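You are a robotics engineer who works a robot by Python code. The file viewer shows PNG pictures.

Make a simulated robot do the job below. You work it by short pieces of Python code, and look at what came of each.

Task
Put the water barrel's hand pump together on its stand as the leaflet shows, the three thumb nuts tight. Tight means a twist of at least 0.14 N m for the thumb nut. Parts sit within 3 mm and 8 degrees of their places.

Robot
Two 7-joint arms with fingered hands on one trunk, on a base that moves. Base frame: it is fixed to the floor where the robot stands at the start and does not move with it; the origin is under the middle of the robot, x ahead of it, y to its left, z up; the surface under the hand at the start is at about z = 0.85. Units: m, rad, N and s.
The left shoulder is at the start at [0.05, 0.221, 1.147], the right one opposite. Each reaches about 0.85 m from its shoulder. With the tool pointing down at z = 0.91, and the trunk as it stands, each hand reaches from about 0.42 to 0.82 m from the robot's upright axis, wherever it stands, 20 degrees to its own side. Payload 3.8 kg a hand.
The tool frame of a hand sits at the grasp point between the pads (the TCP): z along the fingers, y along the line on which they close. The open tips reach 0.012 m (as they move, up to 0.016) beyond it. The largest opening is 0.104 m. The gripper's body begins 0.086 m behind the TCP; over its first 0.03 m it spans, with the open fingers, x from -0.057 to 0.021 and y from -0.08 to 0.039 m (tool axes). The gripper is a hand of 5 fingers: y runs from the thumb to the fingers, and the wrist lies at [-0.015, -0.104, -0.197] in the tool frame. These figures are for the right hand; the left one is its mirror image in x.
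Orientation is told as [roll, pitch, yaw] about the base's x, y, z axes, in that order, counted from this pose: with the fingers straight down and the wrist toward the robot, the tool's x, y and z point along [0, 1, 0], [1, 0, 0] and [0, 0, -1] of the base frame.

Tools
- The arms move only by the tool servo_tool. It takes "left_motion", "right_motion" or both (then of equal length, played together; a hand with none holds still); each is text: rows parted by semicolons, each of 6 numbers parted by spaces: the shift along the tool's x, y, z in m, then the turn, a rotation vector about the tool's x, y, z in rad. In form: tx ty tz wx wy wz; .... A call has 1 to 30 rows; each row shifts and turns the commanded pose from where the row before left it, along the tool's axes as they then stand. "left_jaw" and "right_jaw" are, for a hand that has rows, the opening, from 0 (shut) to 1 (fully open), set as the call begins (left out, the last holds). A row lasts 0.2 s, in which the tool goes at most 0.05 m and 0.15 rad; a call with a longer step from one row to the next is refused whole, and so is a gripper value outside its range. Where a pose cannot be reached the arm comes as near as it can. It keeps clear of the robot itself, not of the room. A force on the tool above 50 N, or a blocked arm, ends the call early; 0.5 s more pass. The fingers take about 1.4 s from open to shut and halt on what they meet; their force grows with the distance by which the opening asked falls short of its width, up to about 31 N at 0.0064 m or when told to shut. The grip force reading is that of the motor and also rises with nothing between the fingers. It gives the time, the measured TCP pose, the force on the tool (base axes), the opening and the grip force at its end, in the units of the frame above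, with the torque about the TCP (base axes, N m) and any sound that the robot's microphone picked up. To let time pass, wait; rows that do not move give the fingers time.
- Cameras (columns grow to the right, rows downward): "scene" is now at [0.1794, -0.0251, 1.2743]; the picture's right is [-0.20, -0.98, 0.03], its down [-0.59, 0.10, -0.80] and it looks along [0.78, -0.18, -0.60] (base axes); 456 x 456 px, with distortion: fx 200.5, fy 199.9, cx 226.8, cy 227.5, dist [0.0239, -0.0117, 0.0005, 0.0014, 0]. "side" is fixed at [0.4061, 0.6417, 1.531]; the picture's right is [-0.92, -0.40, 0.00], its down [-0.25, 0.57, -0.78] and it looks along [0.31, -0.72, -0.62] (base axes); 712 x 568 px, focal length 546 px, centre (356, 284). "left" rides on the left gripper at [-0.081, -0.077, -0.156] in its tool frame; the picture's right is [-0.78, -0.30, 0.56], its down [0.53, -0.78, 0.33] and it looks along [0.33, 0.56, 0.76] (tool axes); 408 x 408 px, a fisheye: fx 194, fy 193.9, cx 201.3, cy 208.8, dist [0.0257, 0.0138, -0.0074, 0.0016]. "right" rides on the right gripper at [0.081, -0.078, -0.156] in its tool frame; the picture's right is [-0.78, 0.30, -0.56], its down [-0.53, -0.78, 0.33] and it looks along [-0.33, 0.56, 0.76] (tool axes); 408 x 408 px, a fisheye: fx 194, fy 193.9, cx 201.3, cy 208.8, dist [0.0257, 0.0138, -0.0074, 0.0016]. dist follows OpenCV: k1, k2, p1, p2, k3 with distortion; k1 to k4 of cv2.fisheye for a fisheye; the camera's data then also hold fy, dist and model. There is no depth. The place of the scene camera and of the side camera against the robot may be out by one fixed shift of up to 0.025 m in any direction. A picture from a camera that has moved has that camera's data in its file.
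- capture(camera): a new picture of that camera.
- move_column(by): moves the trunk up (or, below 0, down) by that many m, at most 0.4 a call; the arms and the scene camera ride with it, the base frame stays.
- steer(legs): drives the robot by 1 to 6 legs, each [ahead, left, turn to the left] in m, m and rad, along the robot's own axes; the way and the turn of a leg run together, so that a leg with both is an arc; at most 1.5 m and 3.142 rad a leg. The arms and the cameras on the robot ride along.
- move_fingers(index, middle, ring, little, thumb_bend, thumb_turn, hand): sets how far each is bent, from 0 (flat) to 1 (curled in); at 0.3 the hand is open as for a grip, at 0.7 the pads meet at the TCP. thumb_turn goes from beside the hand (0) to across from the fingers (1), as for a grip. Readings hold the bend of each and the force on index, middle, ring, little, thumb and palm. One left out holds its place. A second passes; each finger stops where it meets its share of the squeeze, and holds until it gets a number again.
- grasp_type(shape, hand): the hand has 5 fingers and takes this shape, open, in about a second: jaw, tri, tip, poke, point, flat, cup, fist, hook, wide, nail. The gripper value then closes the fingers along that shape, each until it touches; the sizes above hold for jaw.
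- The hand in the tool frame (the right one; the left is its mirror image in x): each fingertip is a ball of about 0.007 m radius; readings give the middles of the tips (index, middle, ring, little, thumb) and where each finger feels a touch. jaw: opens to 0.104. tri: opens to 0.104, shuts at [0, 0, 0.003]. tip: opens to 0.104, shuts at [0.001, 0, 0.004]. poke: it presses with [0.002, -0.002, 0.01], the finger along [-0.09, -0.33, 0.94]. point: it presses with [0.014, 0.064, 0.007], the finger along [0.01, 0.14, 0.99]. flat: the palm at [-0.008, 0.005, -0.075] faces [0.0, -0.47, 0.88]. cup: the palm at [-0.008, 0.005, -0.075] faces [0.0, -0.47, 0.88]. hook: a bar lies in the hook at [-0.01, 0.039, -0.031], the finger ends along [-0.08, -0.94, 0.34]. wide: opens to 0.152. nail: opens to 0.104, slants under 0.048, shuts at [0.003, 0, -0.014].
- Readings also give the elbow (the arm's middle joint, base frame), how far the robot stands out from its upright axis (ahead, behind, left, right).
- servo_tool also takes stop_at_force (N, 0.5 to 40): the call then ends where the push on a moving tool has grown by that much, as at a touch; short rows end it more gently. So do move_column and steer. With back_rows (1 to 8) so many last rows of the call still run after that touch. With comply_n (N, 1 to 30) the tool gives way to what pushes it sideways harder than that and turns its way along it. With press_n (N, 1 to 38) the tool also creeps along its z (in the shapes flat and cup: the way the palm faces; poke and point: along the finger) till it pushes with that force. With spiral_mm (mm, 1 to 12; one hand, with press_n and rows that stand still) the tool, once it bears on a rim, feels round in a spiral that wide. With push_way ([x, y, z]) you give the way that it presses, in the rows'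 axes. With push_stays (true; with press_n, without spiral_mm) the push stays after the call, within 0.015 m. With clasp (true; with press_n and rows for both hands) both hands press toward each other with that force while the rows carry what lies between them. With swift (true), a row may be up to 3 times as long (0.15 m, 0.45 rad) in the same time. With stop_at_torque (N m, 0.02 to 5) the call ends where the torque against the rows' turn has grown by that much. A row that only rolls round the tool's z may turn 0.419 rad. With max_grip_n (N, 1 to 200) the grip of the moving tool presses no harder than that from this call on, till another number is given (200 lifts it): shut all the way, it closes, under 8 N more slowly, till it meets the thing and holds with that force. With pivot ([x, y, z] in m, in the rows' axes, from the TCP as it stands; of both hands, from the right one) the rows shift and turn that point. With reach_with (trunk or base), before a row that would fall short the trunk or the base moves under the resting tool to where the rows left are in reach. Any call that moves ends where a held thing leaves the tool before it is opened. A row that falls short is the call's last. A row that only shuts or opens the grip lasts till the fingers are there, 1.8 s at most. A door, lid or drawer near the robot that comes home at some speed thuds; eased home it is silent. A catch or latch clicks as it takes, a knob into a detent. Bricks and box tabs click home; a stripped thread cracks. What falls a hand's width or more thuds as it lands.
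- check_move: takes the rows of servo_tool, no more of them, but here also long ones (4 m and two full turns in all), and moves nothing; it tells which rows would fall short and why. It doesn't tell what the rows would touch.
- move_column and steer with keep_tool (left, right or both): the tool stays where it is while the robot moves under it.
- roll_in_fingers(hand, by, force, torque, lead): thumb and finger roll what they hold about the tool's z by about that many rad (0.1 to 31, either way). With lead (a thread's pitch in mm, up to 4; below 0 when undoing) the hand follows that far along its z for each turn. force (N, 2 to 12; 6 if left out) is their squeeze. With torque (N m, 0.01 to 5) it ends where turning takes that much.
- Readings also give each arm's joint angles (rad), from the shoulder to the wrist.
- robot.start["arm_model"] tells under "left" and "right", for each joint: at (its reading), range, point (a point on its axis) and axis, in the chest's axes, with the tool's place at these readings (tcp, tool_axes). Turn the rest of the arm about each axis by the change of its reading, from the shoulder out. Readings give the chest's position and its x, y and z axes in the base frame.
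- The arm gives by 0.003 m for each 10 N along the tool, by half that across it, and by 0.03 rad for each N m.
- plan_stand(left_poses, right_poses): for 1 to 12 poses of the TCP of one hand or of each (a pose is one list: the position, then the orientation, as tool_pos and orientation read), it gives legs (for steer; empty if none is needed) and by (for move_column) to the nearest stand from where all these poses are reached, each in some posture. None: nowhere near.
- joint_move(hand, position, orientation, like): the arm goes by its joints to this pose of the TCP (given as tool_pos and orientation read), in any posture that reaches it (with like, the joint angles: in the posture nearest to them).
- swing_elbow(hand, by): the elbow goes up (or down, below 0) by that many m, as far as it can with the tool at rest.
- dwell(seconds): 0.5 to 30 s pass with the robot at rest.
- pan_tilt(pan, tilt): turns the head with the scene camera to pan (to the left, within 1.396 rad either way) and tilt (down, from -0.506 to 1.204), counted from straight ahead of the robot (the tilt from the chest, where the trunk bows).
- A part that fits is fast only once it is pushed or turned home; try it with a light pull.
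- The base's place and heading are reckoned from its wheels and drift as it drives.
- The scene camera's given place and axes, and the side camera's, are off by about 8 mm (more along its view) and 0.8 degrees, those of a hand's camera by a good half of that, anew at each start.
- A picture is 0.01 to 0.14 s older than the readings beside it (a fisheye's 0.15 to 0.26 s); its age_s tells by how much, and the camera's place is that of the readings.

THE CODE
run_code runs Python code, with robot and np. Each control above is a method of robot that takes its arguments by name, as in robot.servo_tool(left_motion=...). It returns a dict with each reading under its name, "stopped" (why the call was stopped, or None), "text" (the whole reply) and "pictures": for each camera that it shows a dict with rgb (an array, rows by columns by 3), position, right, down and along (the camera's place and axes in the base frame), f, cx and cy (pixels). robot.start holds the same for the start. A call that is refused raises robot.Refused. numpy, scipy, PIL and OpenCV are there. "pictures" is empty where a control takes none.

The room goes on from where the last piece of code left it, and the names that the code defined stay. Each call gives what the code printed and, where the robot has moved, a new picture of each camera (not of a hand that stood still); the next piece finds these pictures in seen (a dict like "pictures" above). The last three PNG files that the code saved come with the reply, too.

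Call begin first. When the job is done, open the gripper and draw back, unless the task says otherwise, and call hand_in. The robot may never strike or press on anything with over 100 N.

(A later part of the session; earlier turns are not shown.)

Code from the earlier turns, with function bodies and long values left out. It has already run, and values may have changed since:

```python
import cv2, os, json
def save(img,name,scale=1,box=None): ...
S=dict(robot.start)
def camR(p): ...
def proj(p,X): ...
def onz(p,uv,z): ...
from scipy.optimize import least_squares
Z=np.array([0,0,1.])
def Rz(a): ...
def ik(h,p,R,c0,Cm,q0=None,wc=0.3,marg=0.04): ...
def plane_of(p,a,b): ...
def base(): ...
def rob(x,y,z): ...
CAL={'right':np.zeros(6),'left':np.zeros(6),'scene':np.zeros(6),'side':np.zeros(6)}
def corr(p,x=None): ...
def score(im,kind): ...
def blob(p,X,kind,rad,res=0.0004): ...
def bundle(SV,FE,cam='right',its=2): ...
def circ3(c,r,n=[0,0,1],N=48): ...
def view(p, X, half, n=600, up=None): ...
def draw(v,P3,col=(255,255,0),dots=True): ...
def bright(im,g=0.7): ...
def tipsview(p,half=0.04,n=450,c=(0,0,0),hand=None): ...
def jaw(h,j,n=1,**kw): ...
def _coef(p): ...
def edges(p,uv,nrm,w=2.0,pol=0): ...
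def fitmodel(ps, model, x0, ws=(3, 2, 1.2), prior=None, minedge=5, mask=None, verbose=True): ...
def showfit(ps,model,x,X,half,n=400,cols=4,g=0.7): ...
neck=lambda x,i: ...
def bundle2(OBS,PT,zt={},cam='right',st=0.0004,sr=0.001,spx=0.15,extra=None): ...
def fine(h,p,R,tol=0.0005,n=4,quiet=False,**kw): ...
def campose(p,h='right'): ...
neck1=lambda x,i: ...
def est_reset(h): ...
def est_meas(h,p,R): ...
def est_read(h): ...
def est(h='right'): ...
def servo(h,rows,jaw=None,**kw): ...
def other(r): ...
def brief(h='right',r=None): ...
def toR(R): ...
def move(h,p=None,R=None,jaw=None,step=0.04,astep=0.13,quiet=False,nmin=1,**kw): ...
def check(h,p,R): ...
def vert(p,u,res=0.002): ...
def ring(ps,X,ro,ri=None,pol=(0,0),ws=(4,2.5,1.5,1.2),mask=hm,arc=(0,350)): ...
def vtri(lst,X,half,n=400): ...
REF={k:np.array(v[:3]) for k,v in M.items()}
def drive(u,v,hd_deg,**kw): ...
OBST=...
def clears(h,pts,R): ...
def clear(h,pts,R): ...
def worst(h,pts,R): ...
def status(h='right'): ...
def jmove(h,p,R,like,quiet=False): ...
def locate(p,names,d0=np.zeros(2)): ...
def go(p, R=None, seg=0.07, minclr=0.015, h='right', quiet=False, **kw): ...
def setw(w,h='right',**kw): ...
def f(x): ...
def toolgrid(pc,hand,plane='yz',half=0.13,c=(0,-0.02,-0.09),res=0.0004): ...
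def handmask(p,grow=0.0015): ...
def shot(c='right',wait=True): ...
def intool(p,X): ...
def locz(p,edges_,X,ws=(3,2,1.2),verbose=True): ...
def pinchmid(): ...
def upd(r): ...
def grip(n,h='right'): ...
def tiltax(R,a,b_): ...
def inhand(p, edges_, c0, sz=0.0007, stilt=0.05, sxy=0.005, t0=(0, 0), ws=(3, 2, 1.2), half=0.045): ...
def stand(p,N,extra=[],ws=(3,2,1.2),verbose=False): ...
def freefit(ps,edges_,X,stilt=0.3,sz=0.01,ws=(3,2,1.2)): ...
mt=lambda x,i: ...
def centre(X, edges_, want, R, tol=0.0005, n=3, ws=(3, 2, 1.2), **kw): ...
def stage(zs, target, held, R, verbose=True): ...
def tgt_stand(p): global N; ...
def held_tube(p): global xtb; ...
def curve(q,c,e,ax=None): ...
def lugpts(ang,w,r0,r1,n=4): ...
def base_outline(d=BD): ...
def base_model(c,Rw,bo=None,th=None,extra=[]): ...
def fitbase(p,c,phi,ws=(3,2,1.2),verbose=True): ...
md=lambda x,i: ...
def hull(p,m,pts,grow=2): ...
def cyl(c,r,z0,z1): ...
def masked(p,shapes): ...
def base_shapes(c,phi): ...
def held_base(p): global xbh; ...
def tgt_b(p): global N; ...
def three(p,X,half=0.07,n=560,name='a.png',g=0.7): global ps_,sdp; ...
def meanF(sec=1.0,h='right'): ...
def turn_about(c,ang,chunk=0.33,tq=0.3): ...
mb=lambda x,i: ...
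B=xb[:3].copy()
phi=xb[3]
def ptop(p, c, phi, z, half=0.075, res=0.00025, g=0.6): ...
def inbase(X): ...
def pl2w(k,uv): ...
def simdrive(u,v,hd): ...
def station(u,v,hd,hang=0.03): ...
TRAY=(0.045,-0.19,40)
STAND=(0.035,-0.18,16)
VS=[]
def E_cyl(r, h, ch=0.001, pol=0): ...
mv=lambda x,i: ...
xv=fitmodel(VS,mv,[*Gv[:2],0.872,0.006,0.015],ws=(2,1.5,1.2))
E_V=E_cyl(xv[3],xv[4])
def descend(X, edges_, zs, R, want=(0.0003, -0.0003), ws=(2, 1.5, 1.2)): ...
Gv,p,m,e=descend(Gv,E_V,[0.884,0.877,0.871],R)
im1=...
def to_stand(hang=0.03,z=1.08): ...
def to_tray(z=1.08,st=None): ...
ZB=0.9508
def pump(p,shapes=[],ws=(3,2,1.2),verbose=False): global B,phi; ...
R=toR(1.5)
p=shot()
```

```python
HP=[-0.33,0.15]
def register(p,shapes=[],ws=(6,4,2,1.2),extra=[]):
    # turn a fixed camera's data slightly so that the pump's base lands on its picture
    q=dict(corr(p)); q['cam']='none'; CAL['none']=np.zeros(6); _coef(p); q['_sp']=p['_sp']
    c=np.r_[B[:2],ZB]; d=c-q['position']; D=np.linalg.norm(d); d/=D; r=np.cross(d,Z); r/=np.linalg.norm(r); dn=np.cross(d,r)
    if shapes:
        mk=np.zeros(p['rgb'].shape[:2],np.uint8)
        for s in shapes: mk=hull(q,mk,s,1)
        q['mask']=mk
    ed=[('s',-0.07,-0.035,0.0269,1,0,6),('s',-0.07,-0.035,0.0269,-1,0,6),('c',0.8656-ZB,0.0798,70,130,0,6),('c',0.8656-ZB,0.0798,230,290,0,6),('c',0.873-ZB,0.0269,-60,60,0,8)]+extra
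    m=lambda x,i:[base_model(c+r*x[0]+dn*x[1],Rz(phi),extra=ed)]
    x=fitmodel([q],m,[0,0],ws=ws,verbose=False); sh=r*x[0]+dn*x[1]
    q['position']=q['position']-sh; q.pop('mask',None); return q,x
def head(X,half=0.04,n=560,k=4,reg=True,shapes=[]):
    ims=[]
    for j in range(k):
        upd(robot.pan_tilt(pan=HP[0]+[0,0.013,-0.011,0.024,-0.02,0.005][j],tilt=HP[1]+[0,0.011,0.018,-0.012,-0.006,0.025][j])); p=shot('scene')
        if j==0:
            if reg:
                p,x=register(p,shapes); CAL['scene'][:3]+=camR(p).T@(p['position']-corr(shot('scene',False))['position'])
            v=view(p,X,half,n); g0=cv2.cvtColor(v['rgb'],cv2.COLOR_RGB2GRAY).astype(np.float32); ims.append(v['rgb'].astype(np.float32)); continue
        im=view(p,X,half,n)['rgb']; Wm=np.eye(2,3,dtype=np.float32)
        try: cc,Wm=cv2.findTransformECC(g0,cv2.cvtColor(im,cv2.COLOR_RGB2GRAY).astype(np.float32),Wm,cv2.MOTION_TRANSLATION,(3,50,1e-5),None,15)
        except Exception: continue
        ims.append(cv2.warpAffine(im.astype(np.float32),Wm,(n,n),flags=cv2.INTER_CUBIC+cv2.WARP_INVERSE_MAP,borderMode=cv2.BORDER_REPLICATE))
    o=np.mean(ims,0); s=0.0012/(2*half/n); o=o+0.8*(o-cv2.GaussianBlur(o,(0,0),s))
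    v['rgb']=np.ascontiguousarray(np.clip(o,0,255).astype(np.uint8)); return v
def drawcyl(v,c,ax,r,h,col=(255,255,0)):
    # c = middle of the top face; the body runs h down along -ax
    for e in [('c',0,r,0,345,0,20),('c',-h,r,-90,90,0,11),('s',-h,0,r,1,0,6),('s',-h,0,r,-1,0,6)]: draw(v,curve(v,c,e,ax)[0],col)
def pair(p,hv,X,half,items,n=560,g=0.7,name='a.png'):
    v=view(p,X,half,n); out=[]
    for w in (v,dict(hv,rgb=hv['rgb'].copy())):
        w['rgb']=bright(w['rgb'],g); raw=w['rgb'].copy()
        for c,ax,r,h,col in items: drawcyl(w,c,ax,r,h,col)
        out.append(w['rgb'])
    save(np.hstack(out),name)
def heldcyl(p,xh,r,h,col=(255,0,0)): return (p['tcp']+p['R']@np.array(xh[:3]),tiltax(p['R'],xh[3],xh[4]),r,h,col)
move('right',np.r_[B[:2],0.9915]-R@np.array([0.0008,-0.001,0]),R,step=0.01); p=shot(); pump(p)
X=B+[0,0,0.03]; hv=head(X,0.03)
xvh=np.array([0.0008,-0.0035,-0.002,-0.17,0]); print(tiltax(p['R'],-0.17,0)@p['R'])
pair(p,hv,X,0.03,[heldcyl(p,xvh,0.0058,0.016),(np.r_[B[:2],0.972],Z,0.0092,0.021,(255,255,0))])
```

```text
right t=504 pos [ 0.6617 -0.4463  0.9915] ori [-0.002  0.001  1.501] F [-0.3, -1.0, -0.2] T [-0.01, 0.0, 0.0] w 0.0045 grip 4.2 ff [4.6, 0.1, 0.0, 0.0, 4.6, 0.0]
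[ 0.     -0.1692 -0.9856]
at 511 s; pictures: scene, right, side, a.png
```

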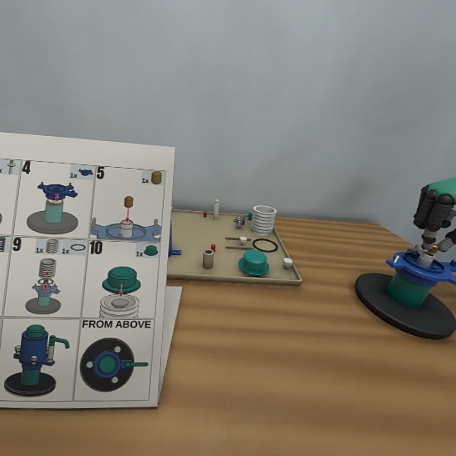

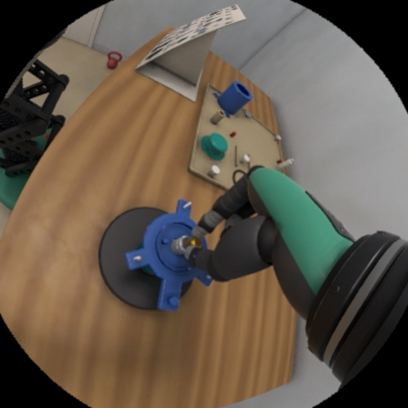

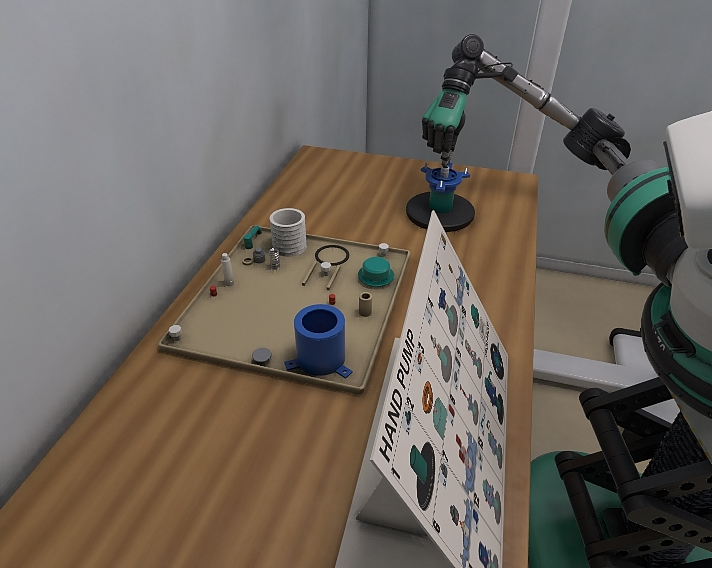

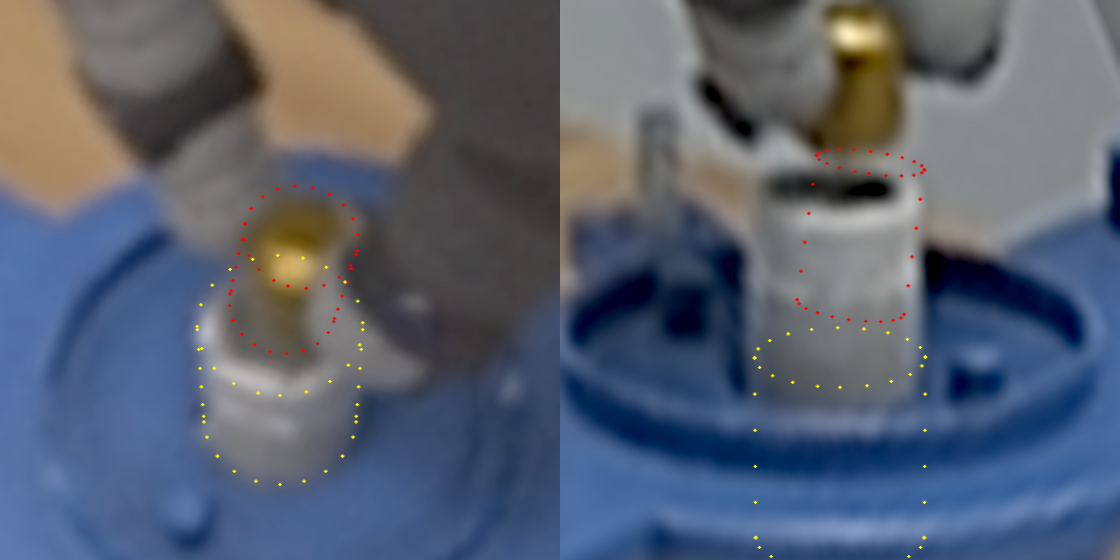

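```python
CAL['scene']=np.zeros(6); ph=shot('scene'); DR=np.r_[B[:2]-REF['neck'][:2],0]
tt=proj(corr(ph),onz(hv,(267,185),0.972)); 
save(bright(ph['rgb']),'b.png',4,(140,180,456,350))
```

```text
at 511 s; pictures: scene, side, b.png
```

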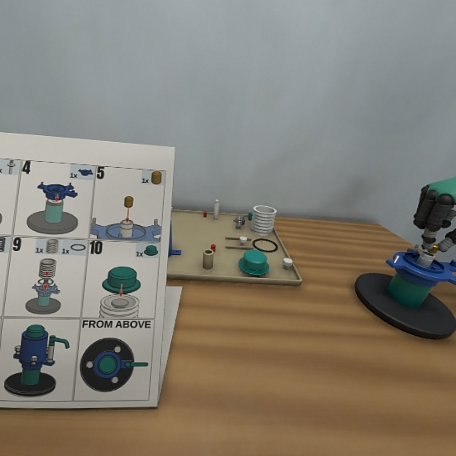

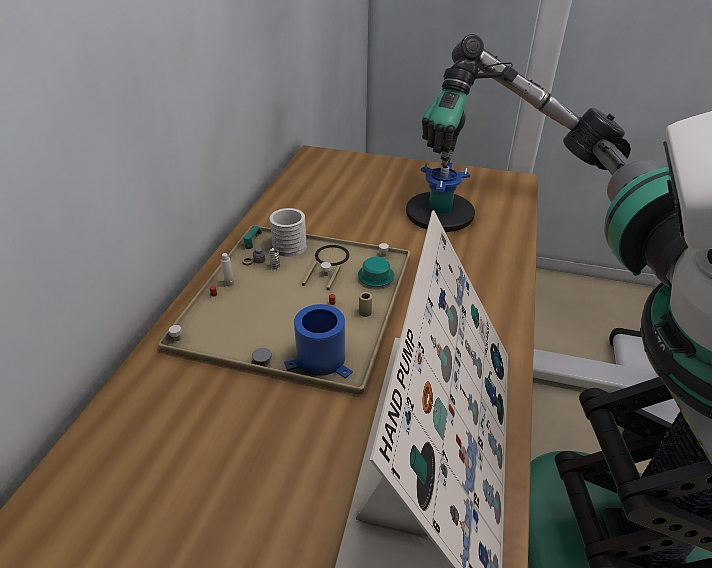

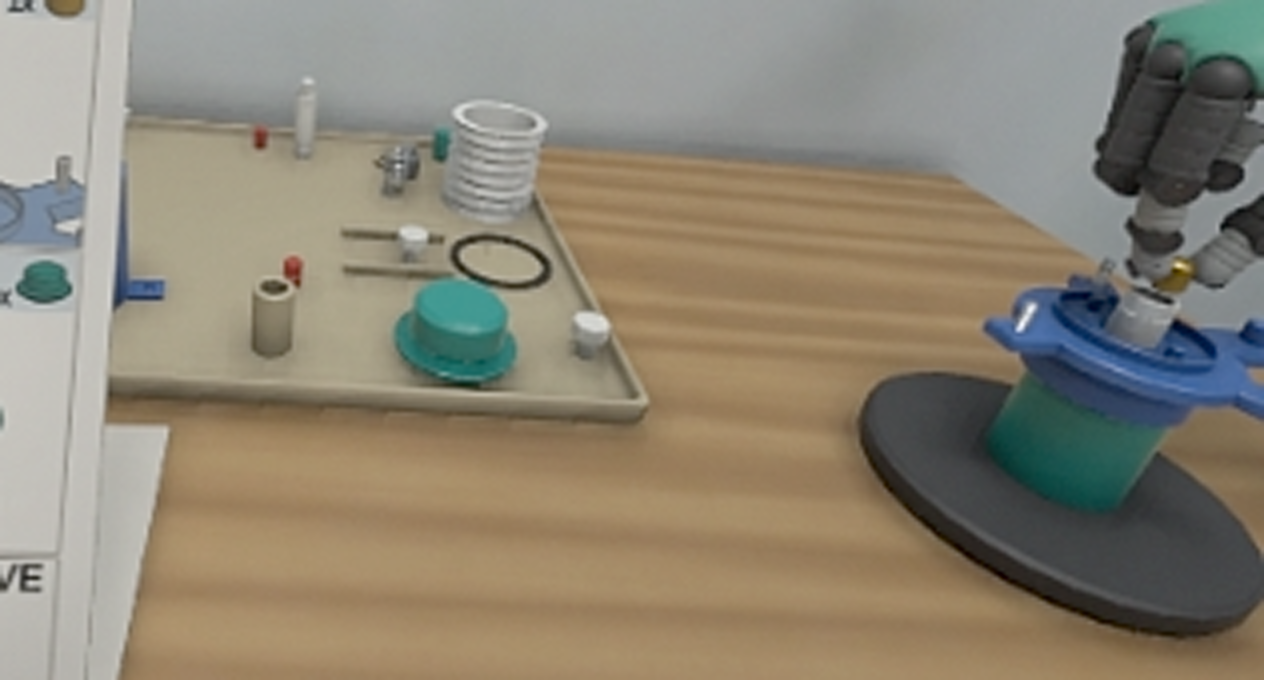

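```python
def px(u,v): return np.array([140+(u+0.5)/4-0.5,180+(v+0.5)/4-0.5])
lm=[(REF['red1']+DR*[1,1,0],px(260,137)),(REF['red2']+DR,px(293,269)),(REF['oring']+DR,px(501,261)),(REF['bellows']+DR,px(499,118)),(np.r_[B[:2],0.972],px(1155,295)),(B+Rz(phi)@[-0.0513,0,0.007],px(1025,317))]
s=least_squares(lambda x:np.r_[np.concatenate([proj(corr(ph,x),X)[0]-uv for X,uv in lm]),x[:3]/0.012*0.5,x[3:]/0.014*0.5],np.zeros(6),x_scale=0.01); print(s.x,np.round(s.fun[:-6],1)); CAL['scene']=s.x
HP=[-0.38,0.15]; print(register(ph)[1])
X=B+[0,0,0.03]; hv=head(X,0.03)
pair(p,hv,X,0.03,[heldcyl(p,xvh,0.0058,0.016),(np.r_[B[:2],0.972],Z,0.0092,0.021,(255,255,0))])
```

```text
[ 0.0148  0.0145  0.005  -0.0146 -0.0101  0.0163] [ 0.1 -0.2  0.1 -0.2 -0.3  0.1 -0.2  0.3 -0.5  0.1  0.7 -0.1]
[-0.0001  0.0017]
at 517 s; pictures: scene, side, a.png
```

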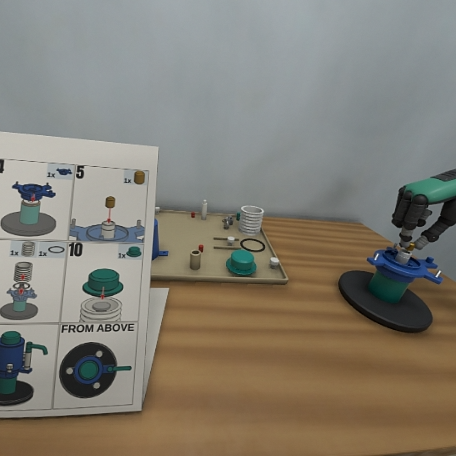

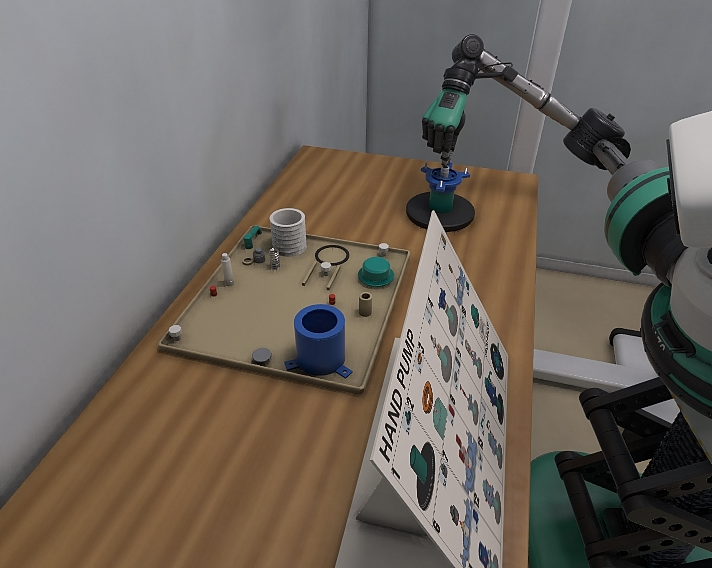

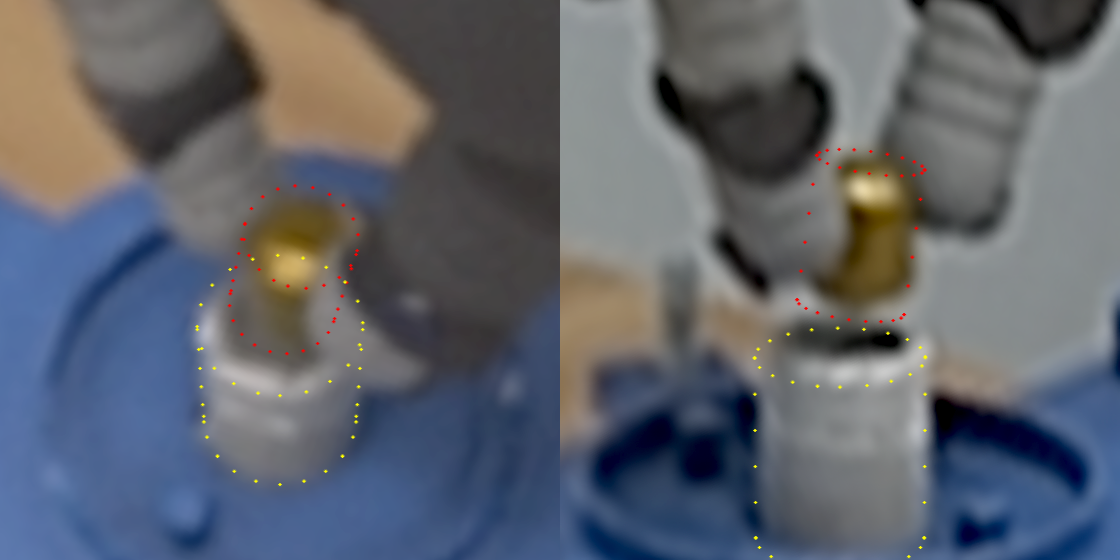

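```python
def vshift(v,dr): return np.r_[np.array(v['right'])[:2]*dr,0]
t=est()[0]+vshift(hv,-0.0013); t[2]-=0.002
move('right',t,R,step=0.002,stop_at_force=1.5)
r=move('right',np.r_[t[:2],0.979],R,step=0.0015,stop_at_force=1.5); print(S.get('right_touch'))
p=shot(); hv=head(X,0.03); print(p['tcp'])
pair(p,hv,X,0.03,[(np.r_[B[:2],0.9735],Z,0.0092,0.021,(255,255,0))])
```

```text
right t=518 pos [ 0.6618 -0.4462  0.9893] ori [0.002 0.    1.5  ] F [0.0, 0.4, 0.2] T [-0.04, 0.01, 0.02] w 0.0045 grip 4.3 ff [4.6, 0.1, 0.1, 0.1, 4.6, 0.0]
   >> stopped in row 4 (right hand): the force on the tool changed by as much as was asked; the commanded pose now lies on the row's line, as far along as the tool got
right t=519 pos [ 0.6629 -0.4459  0.9858] ori [0.005 0.003 1.501] F [-0.6, 0.8, 0.9] T [0.0, -0.01, -0.01] w 0.0049 grip 4.1 ff [4.9, 0.0, 0.1, 0.0, 5.0, 0.1]
[[0.0003, 0.0045, 0.0049], None, None, None, [0.0, -0.0069, 0.0027]]
[ 0.663  -0.4457  0.9861]
at 526 s; pictures: scene, right, side, a.png
```

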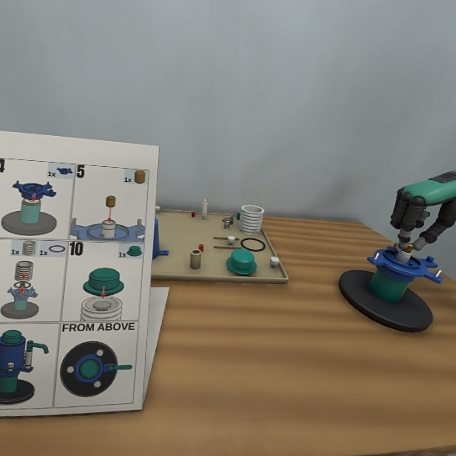

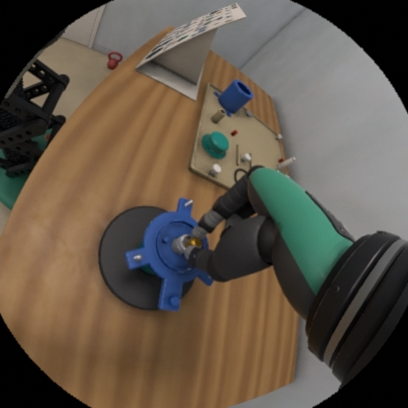

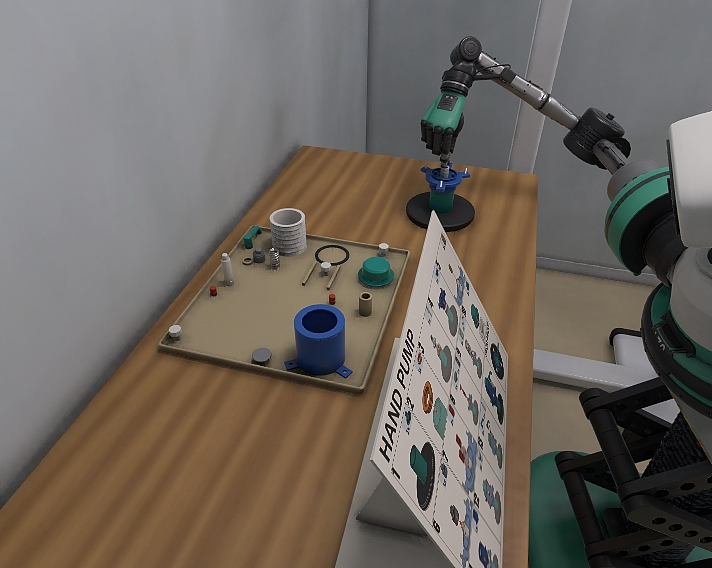

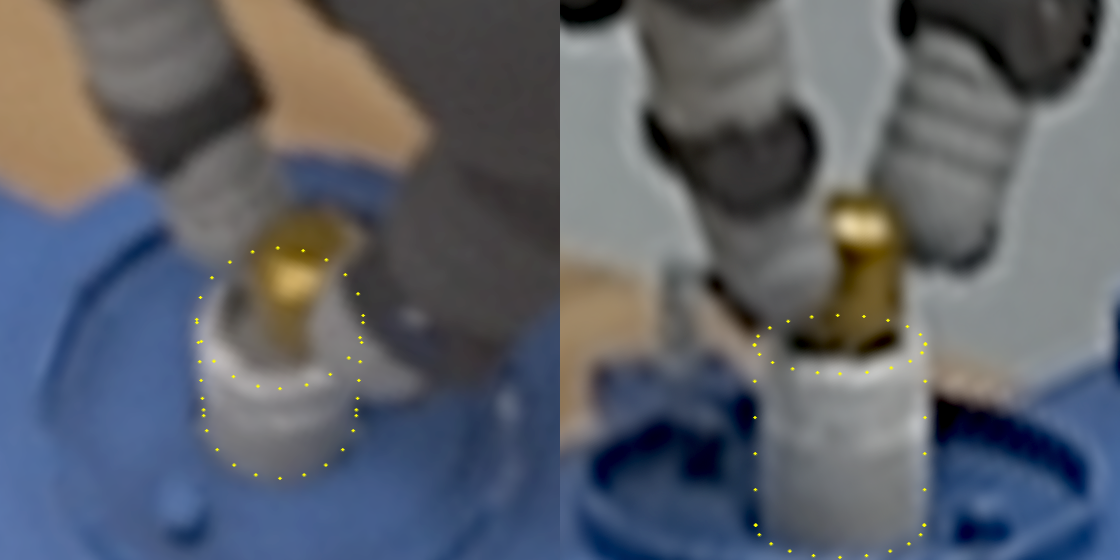

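```python
vh=view(p,X,0.03); t=est()[0]+vshift(vh,-0.0014)+vshift(hv,-0.0006)
move('right',t+[0,0,0.001],R,step=0.002)
r=move('right',np.r_[t[:2],0.979],R,step=0.0015,stop_at_force=2); print(S.get('right_touch'))
p=shot(); hv=head(X,0.03); print(p['tcp'])
pair(p,hv,X,0.03,[(np.r_[B[:2],0.9735],Z,0.0092,0.021,(255,255,0))])
```

```text
right t=527 pos [ 0.6621 -0.4444  0.987 ] ori [-0.001  0.     1.5  ] F [-0.9, 0.3, 0.3] T [-0.01, 0.02, 0.0] w 0.0049 grip 4.4 ff [4.9, 0.0, 0.0, 0.0, 4.7, 0.0]
   >> stopped in row 5 (right hand): the force on the tool changed by as much as was asked; the commanded pose now lies on the row's line, as far along as the tool got
right t=529 pos [ 0.663  -0.4445  0.9843] ori [-0.003  0.001  1.501] F [-0.6, 0.7, 0.3] T [0.0, -0.01, 0.01] w 0.0049 grip 3.5 ff [5.0, 0.1, 0.0, 0.1, 4.9, 0.0]
[[0.0004, 0.0039, 0.0051], None, None, None, [0.0002, -0.0082, 0.0041]]
[ 0.6624 -0.4445  0.9847]
at 535 s; pictures: scene, side, a.png
```

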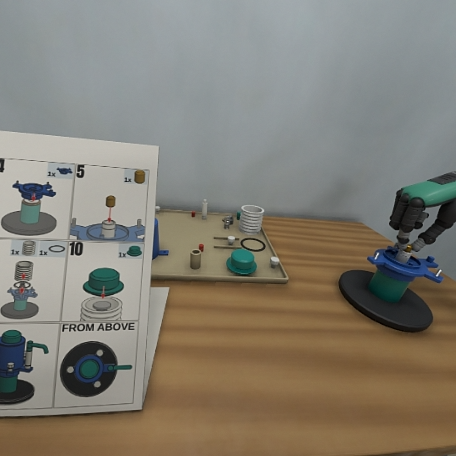

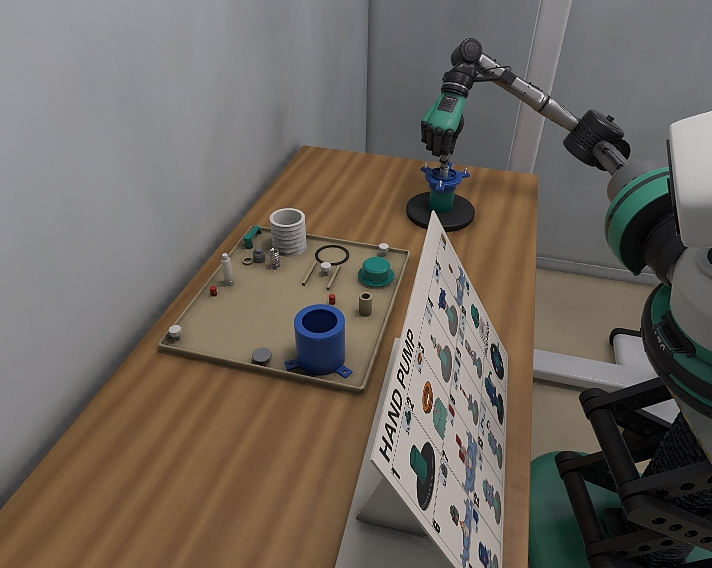

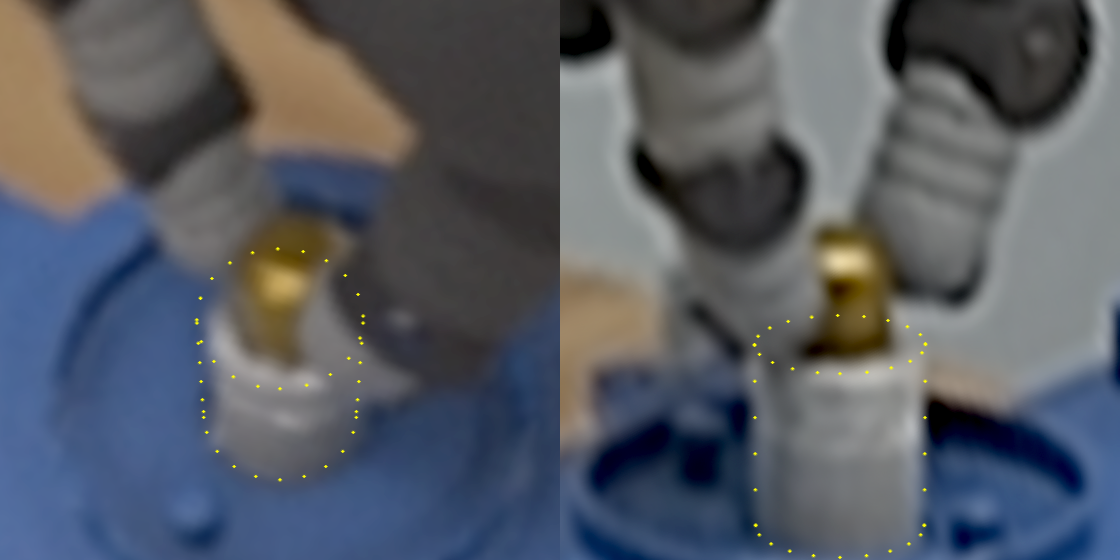

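```python
setw(0.018,n=3); brief(); servo('right',[[0,0,-0.006,0,0,0]]*4); setw(0.04)
p=shot(); hv=head(X,0.03); pump(p)
pair(p,hv,X,0.03,[(np.r_[B[:2],0.9735],Z,0.0092,0.021,(255,255,0))])
```

```text
right t=537 pos [ 0.6624 -0.4445  0.9847] ori [-0.004  0.002  1.5  ] F [-0.1, -1.0, -0.8] T [-0.02, 0.03, 0.01] w 0.0174 grip 0.0 ff [0.0, 0.0, 0.1, 0.0, 0.0, 0.1]
at 546 s; pictures: scene, right, side, a.png
```

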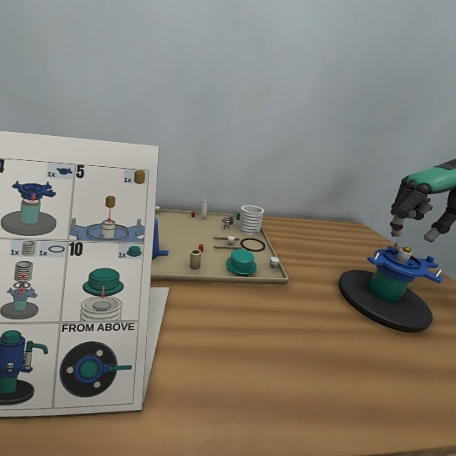

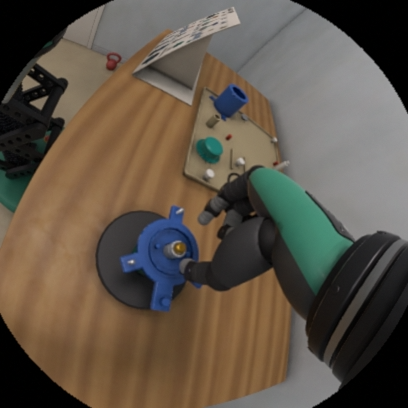

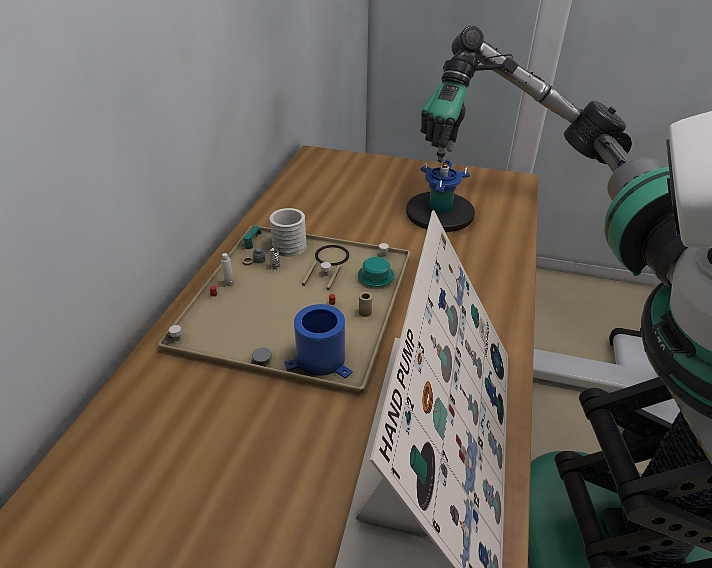

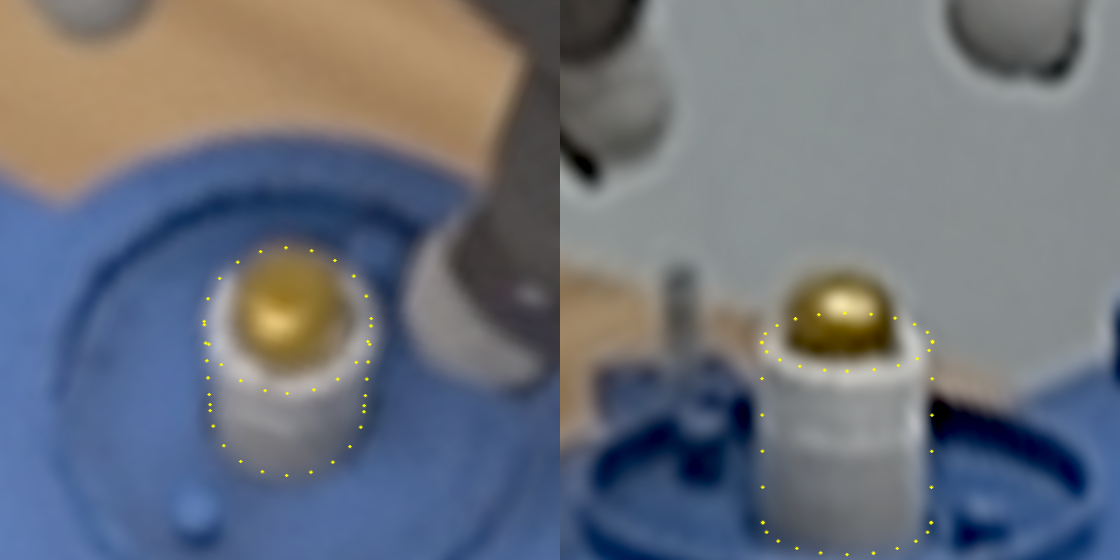

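```python
OBST['pump']=(B[:2].copy(),0.07,0.98)
to_tray(); upd(robot.grasp_type(shape='tri',hand='right')); setw(0.088)
p=shot(); L=locate(p,['red1','red2','oring'],DR[:2]*0.5)
for k,X in L.items(): print(k,np.round((X-REF[k])*1000,1))
DR=np.mean([L[k]-REF[k] for k in L],0); Wc=REF['bellows']+DR; del OBST['bellows']
E_W=[('c',0,0.0364,0,350,-1),('c',0,0.029,0,350,1)]
WS=[]
for yaw in (0.9,0.3):
    R=toR(yaw); go(Wc+[0,0,0.05],R); WS.append(shot())
mw=lambda x,i:[(x[:3],Z,[('c',0,x[3],60,300,0),('c',0,x[4],0,350,1)])]
xw=fitmodel(WS,mw,[*Wc,0.0364,0.029]); Wc=xw[:3].copy()
save(showfit(WS,mw,xw,Wc-[0,0,0.03],0.08,700),'a.png')
```

```text
sim ('board', 17, 0.105) tcp ends [ 0.7424 -0.0477  1.0804] nearest pump 0.131
base [ 0.0418 -0.1892] 39.18468011391066 None [0.593, 0.384, 0.68, 0.548]
right q [0.173, 2.009, 0.564, 1.553, 1.939, -1.307, 0.141] elbow uv [ 0.456 -0.472] z 1.145 clr ('board', 17, 0.108) chest z 1.0236
red2 [-0.6  2.8  0. ]
at [ 0.908  -0.1768  0.9819] [-0.002  0.002  0.895] clr ('pump', 6, 0.069) q [-0.192, 1.95, 0.564, 0.96, 2.115, -1.197, -0.482]
at [ 0.9103 -0.1783  0.9808] [ 0.    -0.003  0.304] clr ('pump', 6, 0.071) q [0.031, 1.96, 0.339, 1.23, 1.691, -1.112, 0.368]
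fit [ 0.9086 -0.1775  0.9322  0.0359  0.0287] n 114 med 0.10
at 564 s; pictures: scene, right, left, side, a.png
```

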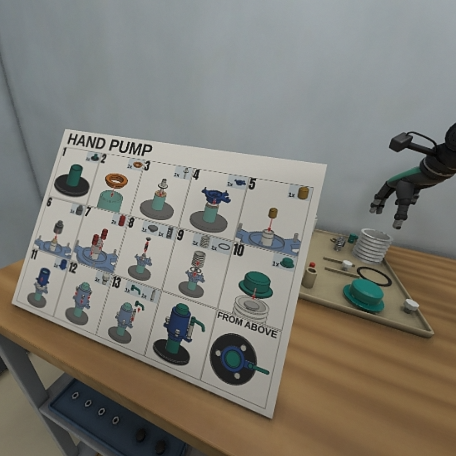

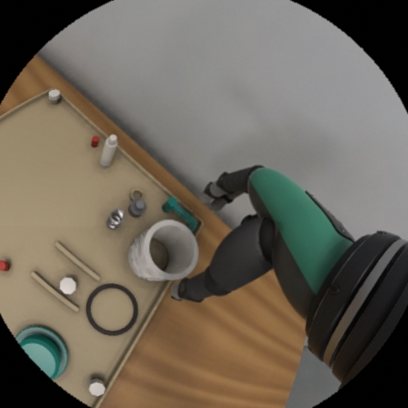

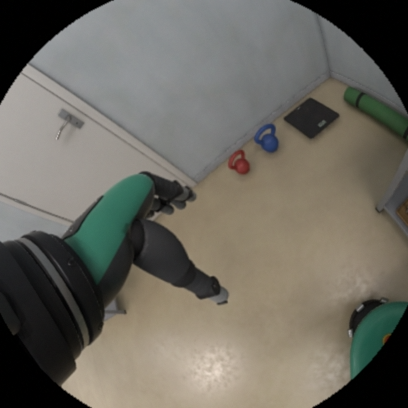

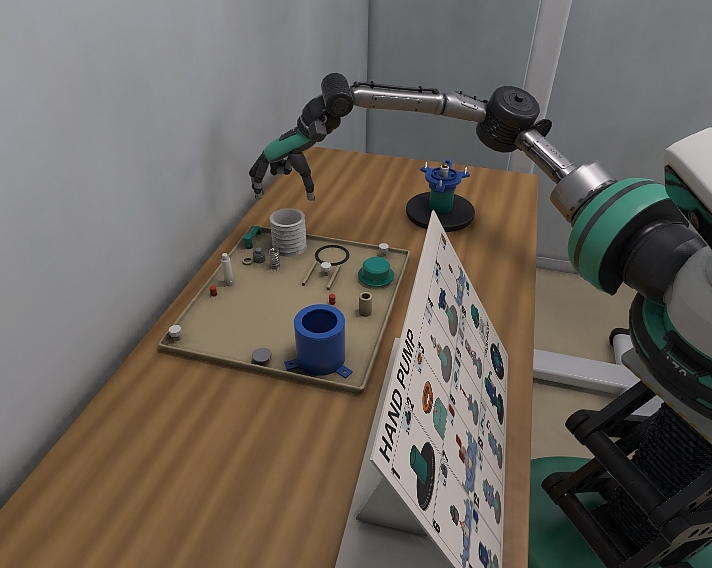

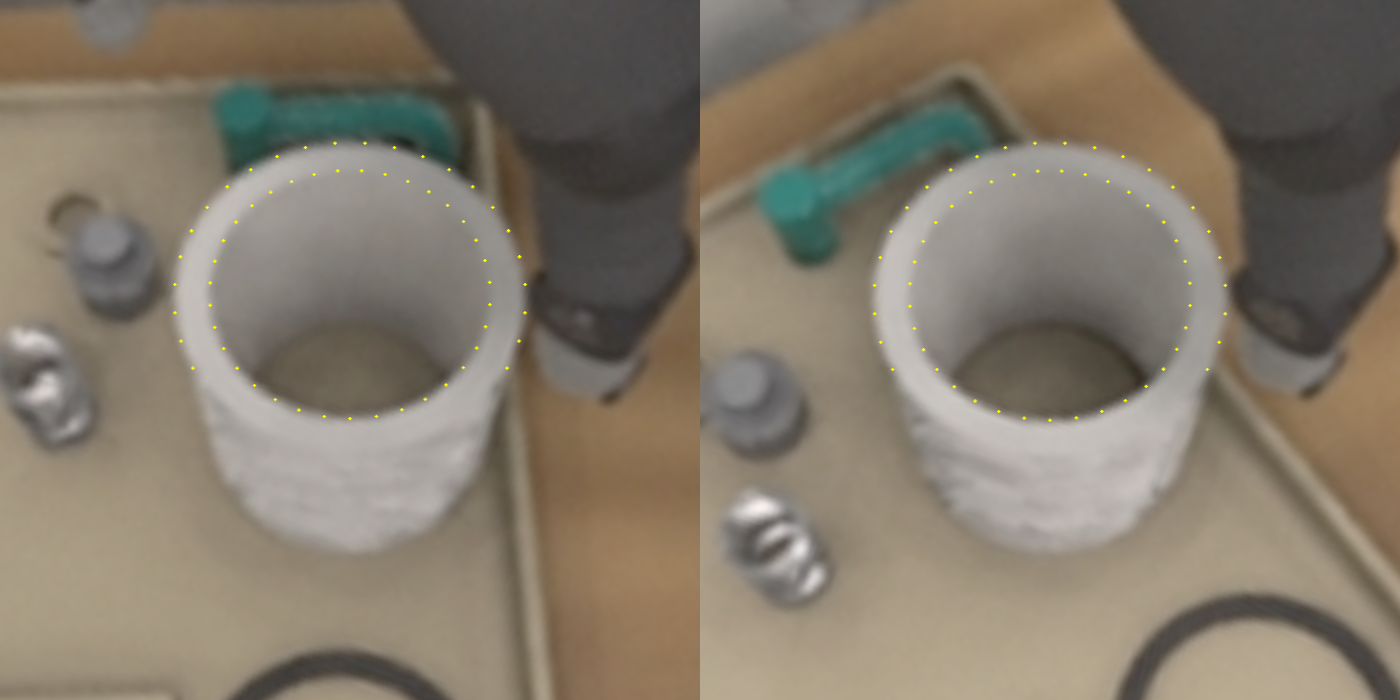

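```python
E_W=[('c',0,0.036,60,300,0),('c',0,0.0288,0,350,1)]
Wc[2]=0.9315; R=toR(0.5); setw(0.084)
go(np.r_[Wc[:2],0.955],R)
Wc,p,m,e=descend(Wc,E_W,[0.94,0.9225],R,want=(-0.0005,0.0003),ws=(3,2,1.2))
grip(6); r=servo('right',[[0,0,-0.005,0,0,0]]*5,stop_at_force=5); p=shot(); brief(); meanF()
xwh,im=inhand(p,E_W,[0,0,-0.009],half=0.06); save(im,'a.png')
```

```text
at [ 0.9086 -0.1774  0.9546] [-0.005  0.003  0.494] clr ('pump', 6, 0.062) q [0.007, 1.885, 0.368, 1.234, 1.751, -1.073, 0.138]
  z 0.9544 off mm [-0.6  0.1]
  z 0.9395 off mm [0.9 0.1]
  z 0.9225 off mm [-2.  -0.2]
grip w 0.0643 [2.4, 2.9, 0.0, 0.1, 5.5, 0.0] F [-0.5, -0.1, 0.5] touch [[0.0068, 0.0342, 0.0042], [-0.0083, 0.035, 0.0043], None, None, [-0.0004, -0.034, 0.0031]] tips [[0.0095, 0.0389, 0.0043], [-0.0091, 0.0396, 0.0035], [-0.0002, -0.0398, 0.0032]]
right t=573 pos [ 0.9073 -0.1757  0.9479] ori [0.004 0.003 0.499] F [-0.3, 0.3, -0.6] T [0.02, 0.03, 0.0] w 0.0643 grip 6.0 ff [2.8, 2.9, 0.0, 0.1, 5.6, 0.0]
meanF [-0.05, -0.22, -0.29] T [0.01, -0.01, 0.01] pos [0.9071, -0.1749, 0.9475]
fit [-0.0025 -0.0003 -0.009  -0.0025  0.0163] n 18 med 0.11
at 574 s; pictures: scene, right, side, a.png
```

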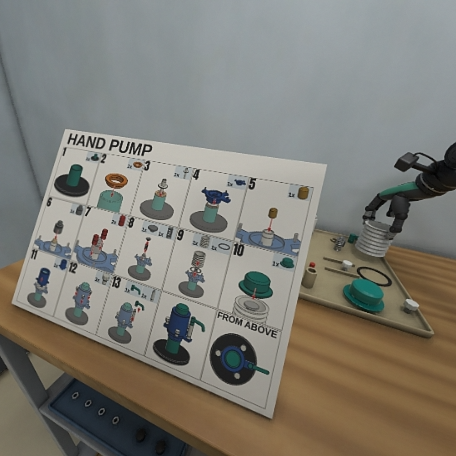

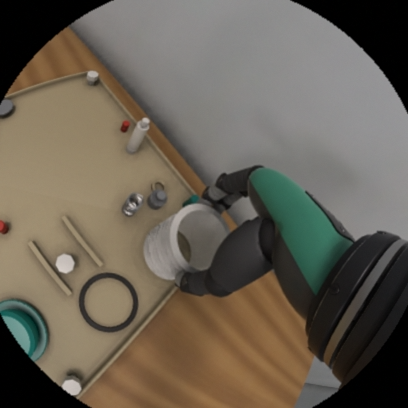

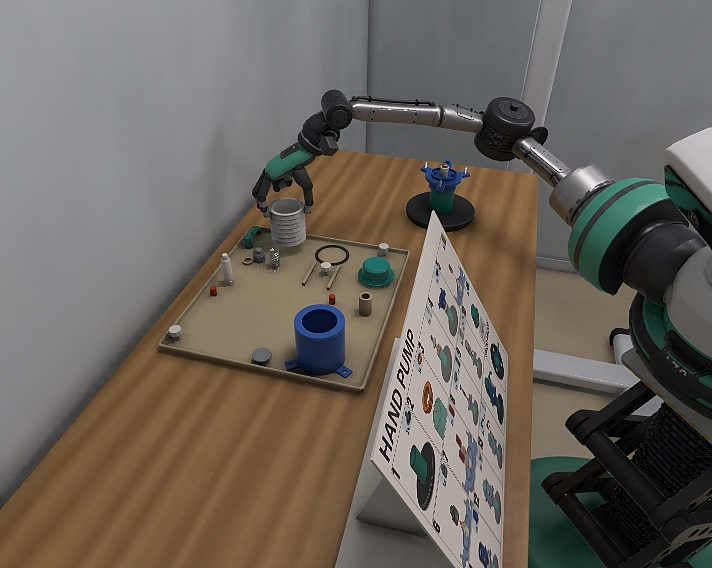

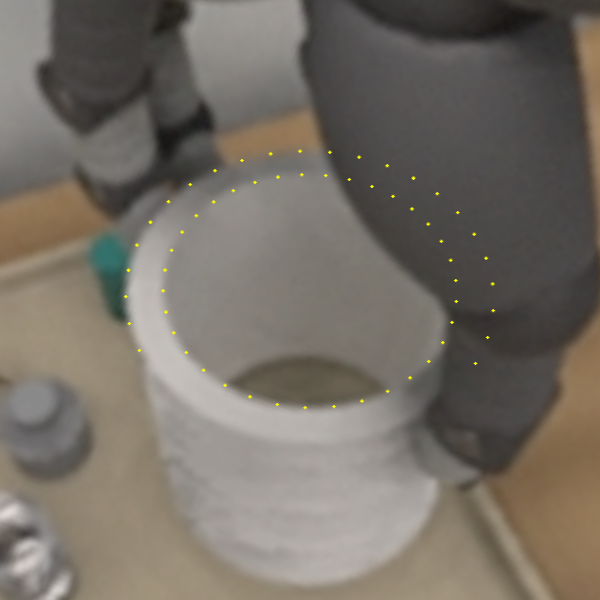

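```python
go(est()[0]+[0,0,0.02],R); go([0.84,-0.315,0.968],0.3,seg=0.035,minclr=0.025); status()
R=toR(0.3); move('right',[0.84,-0.315,0.932],R,step=0.01,stop_at_force=2.5); status()
r=move('right',[0.84,-0.315,0.912],R,step=0.002,stop_at_force=2); p=shot(); print('tcp',p['tcp'])
setw(0.088,n=2); servo('right',[[0,0,-0.012,0,0,0]]*4,stop_at_force=4)
Wp=p['tcp']+p['R']@xwh[:3]; p=shot(); Wp,m=locz(p,E_W,Wp); print(Wp); OBST['bellows']=(Wp[:2].copy(),0.037,0.93)
save(showfit([p],m,Wp[:2],Wp-[0,0,0.03],0.08,500),'a.png')
```

```text
at [ 0.9075 -0.1755  0.9681] [-0.001 -0.001  0.503] clr ('pump', 6, 0.067) q [0.007, 1.901, 0.389, 1.21, 1.777, -1.094, 0.11]
right q [0.473, 1.559, 0.318, 1.389, 1.344, -1.401, 0.178] elbow uv [ 0.464 -0.51 ] z 1.022 clr ('pump', 6, 0.001) chest z 1.0236
Traceback (most recent call last):
  File "code79", line 2, in <module>
    go(est()[0]+[0,0,0.02],R); go([0.84,-0.315,0.968],0.3,seg=0.035,minclr=0.025); status()
                               ~~^^^^^^^^^^^^^^^^^^^^^^^^^^^^^^^^^^^^^^^^^^^^^^^^
  File "code37", line 14, in go
    if w[2]<minclr: status(h); raise RuntimeError('clearance')
                               ^^^^^^^^^^^^^^^^^^^^^^^^^^^^^^^
RuntimeError: clearance
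at 576 s; pictures: scene, right, side
```

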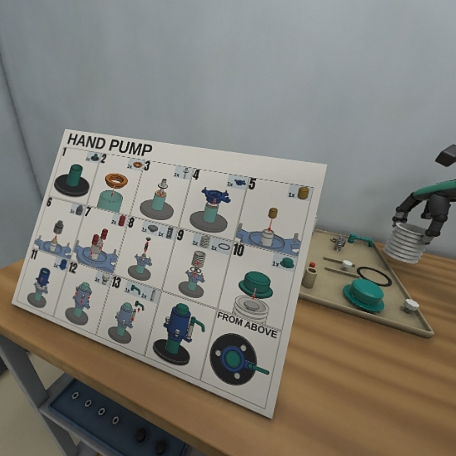

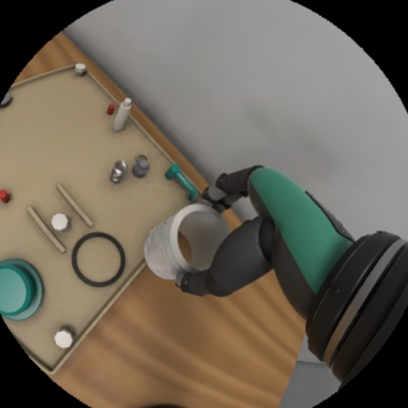

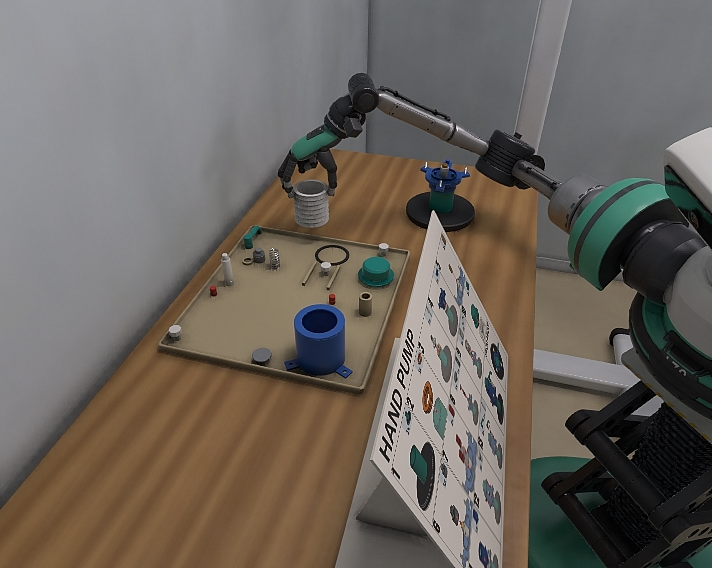

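```python
print(est()[0])
r=other(robot.swing_elbow(hand='right',by=0.08)); status()
go(est()[0]+[-0.02,0.06,0.04],0.5,seg=0.03,minclr=0.0); status(); brief()
```

```text
[ 0.8803 -0.2313  0.9685]
   >> right hand out of reach, approached as far as the arm can: row 1
right q [0.469, 1.562, 0.316, 1.388, 1.347, -1.401, 0.178] elbow uv [ 0.464 -0.51 ] z 1.022 clr ('pump', 6, 0.001) chest z 1.0236
at [ 0.8598 -0.1721  1.009 ] [ 0.001 -0.001  0.501] clr ('pump', 6, 0.024) q [0.307, 1.847, 0.293, 1.403, 1.656, -1.258, 0.241]
right q [0.307, 1.847, 0.293, 1.403, 1.656, -1.258, 0.241] elbow uv [ 0.458 -0.5  ] z 1.097 clr ('pump', 6, 0.064) chest z 1.0217
right t=579 pos [ 0.8598 -0.1721  1.009 ] ori [ 0.001 -0.001  0.501] F [-0.2, 0.4, -0.3] T [0.02, 0.01, 0.0] w 0.0648 grip 5.5 ff [2.8, 3.1, 0.0, 0.0, 5.9, 0.0]
at 579 s; pictures: scene, right, side
```

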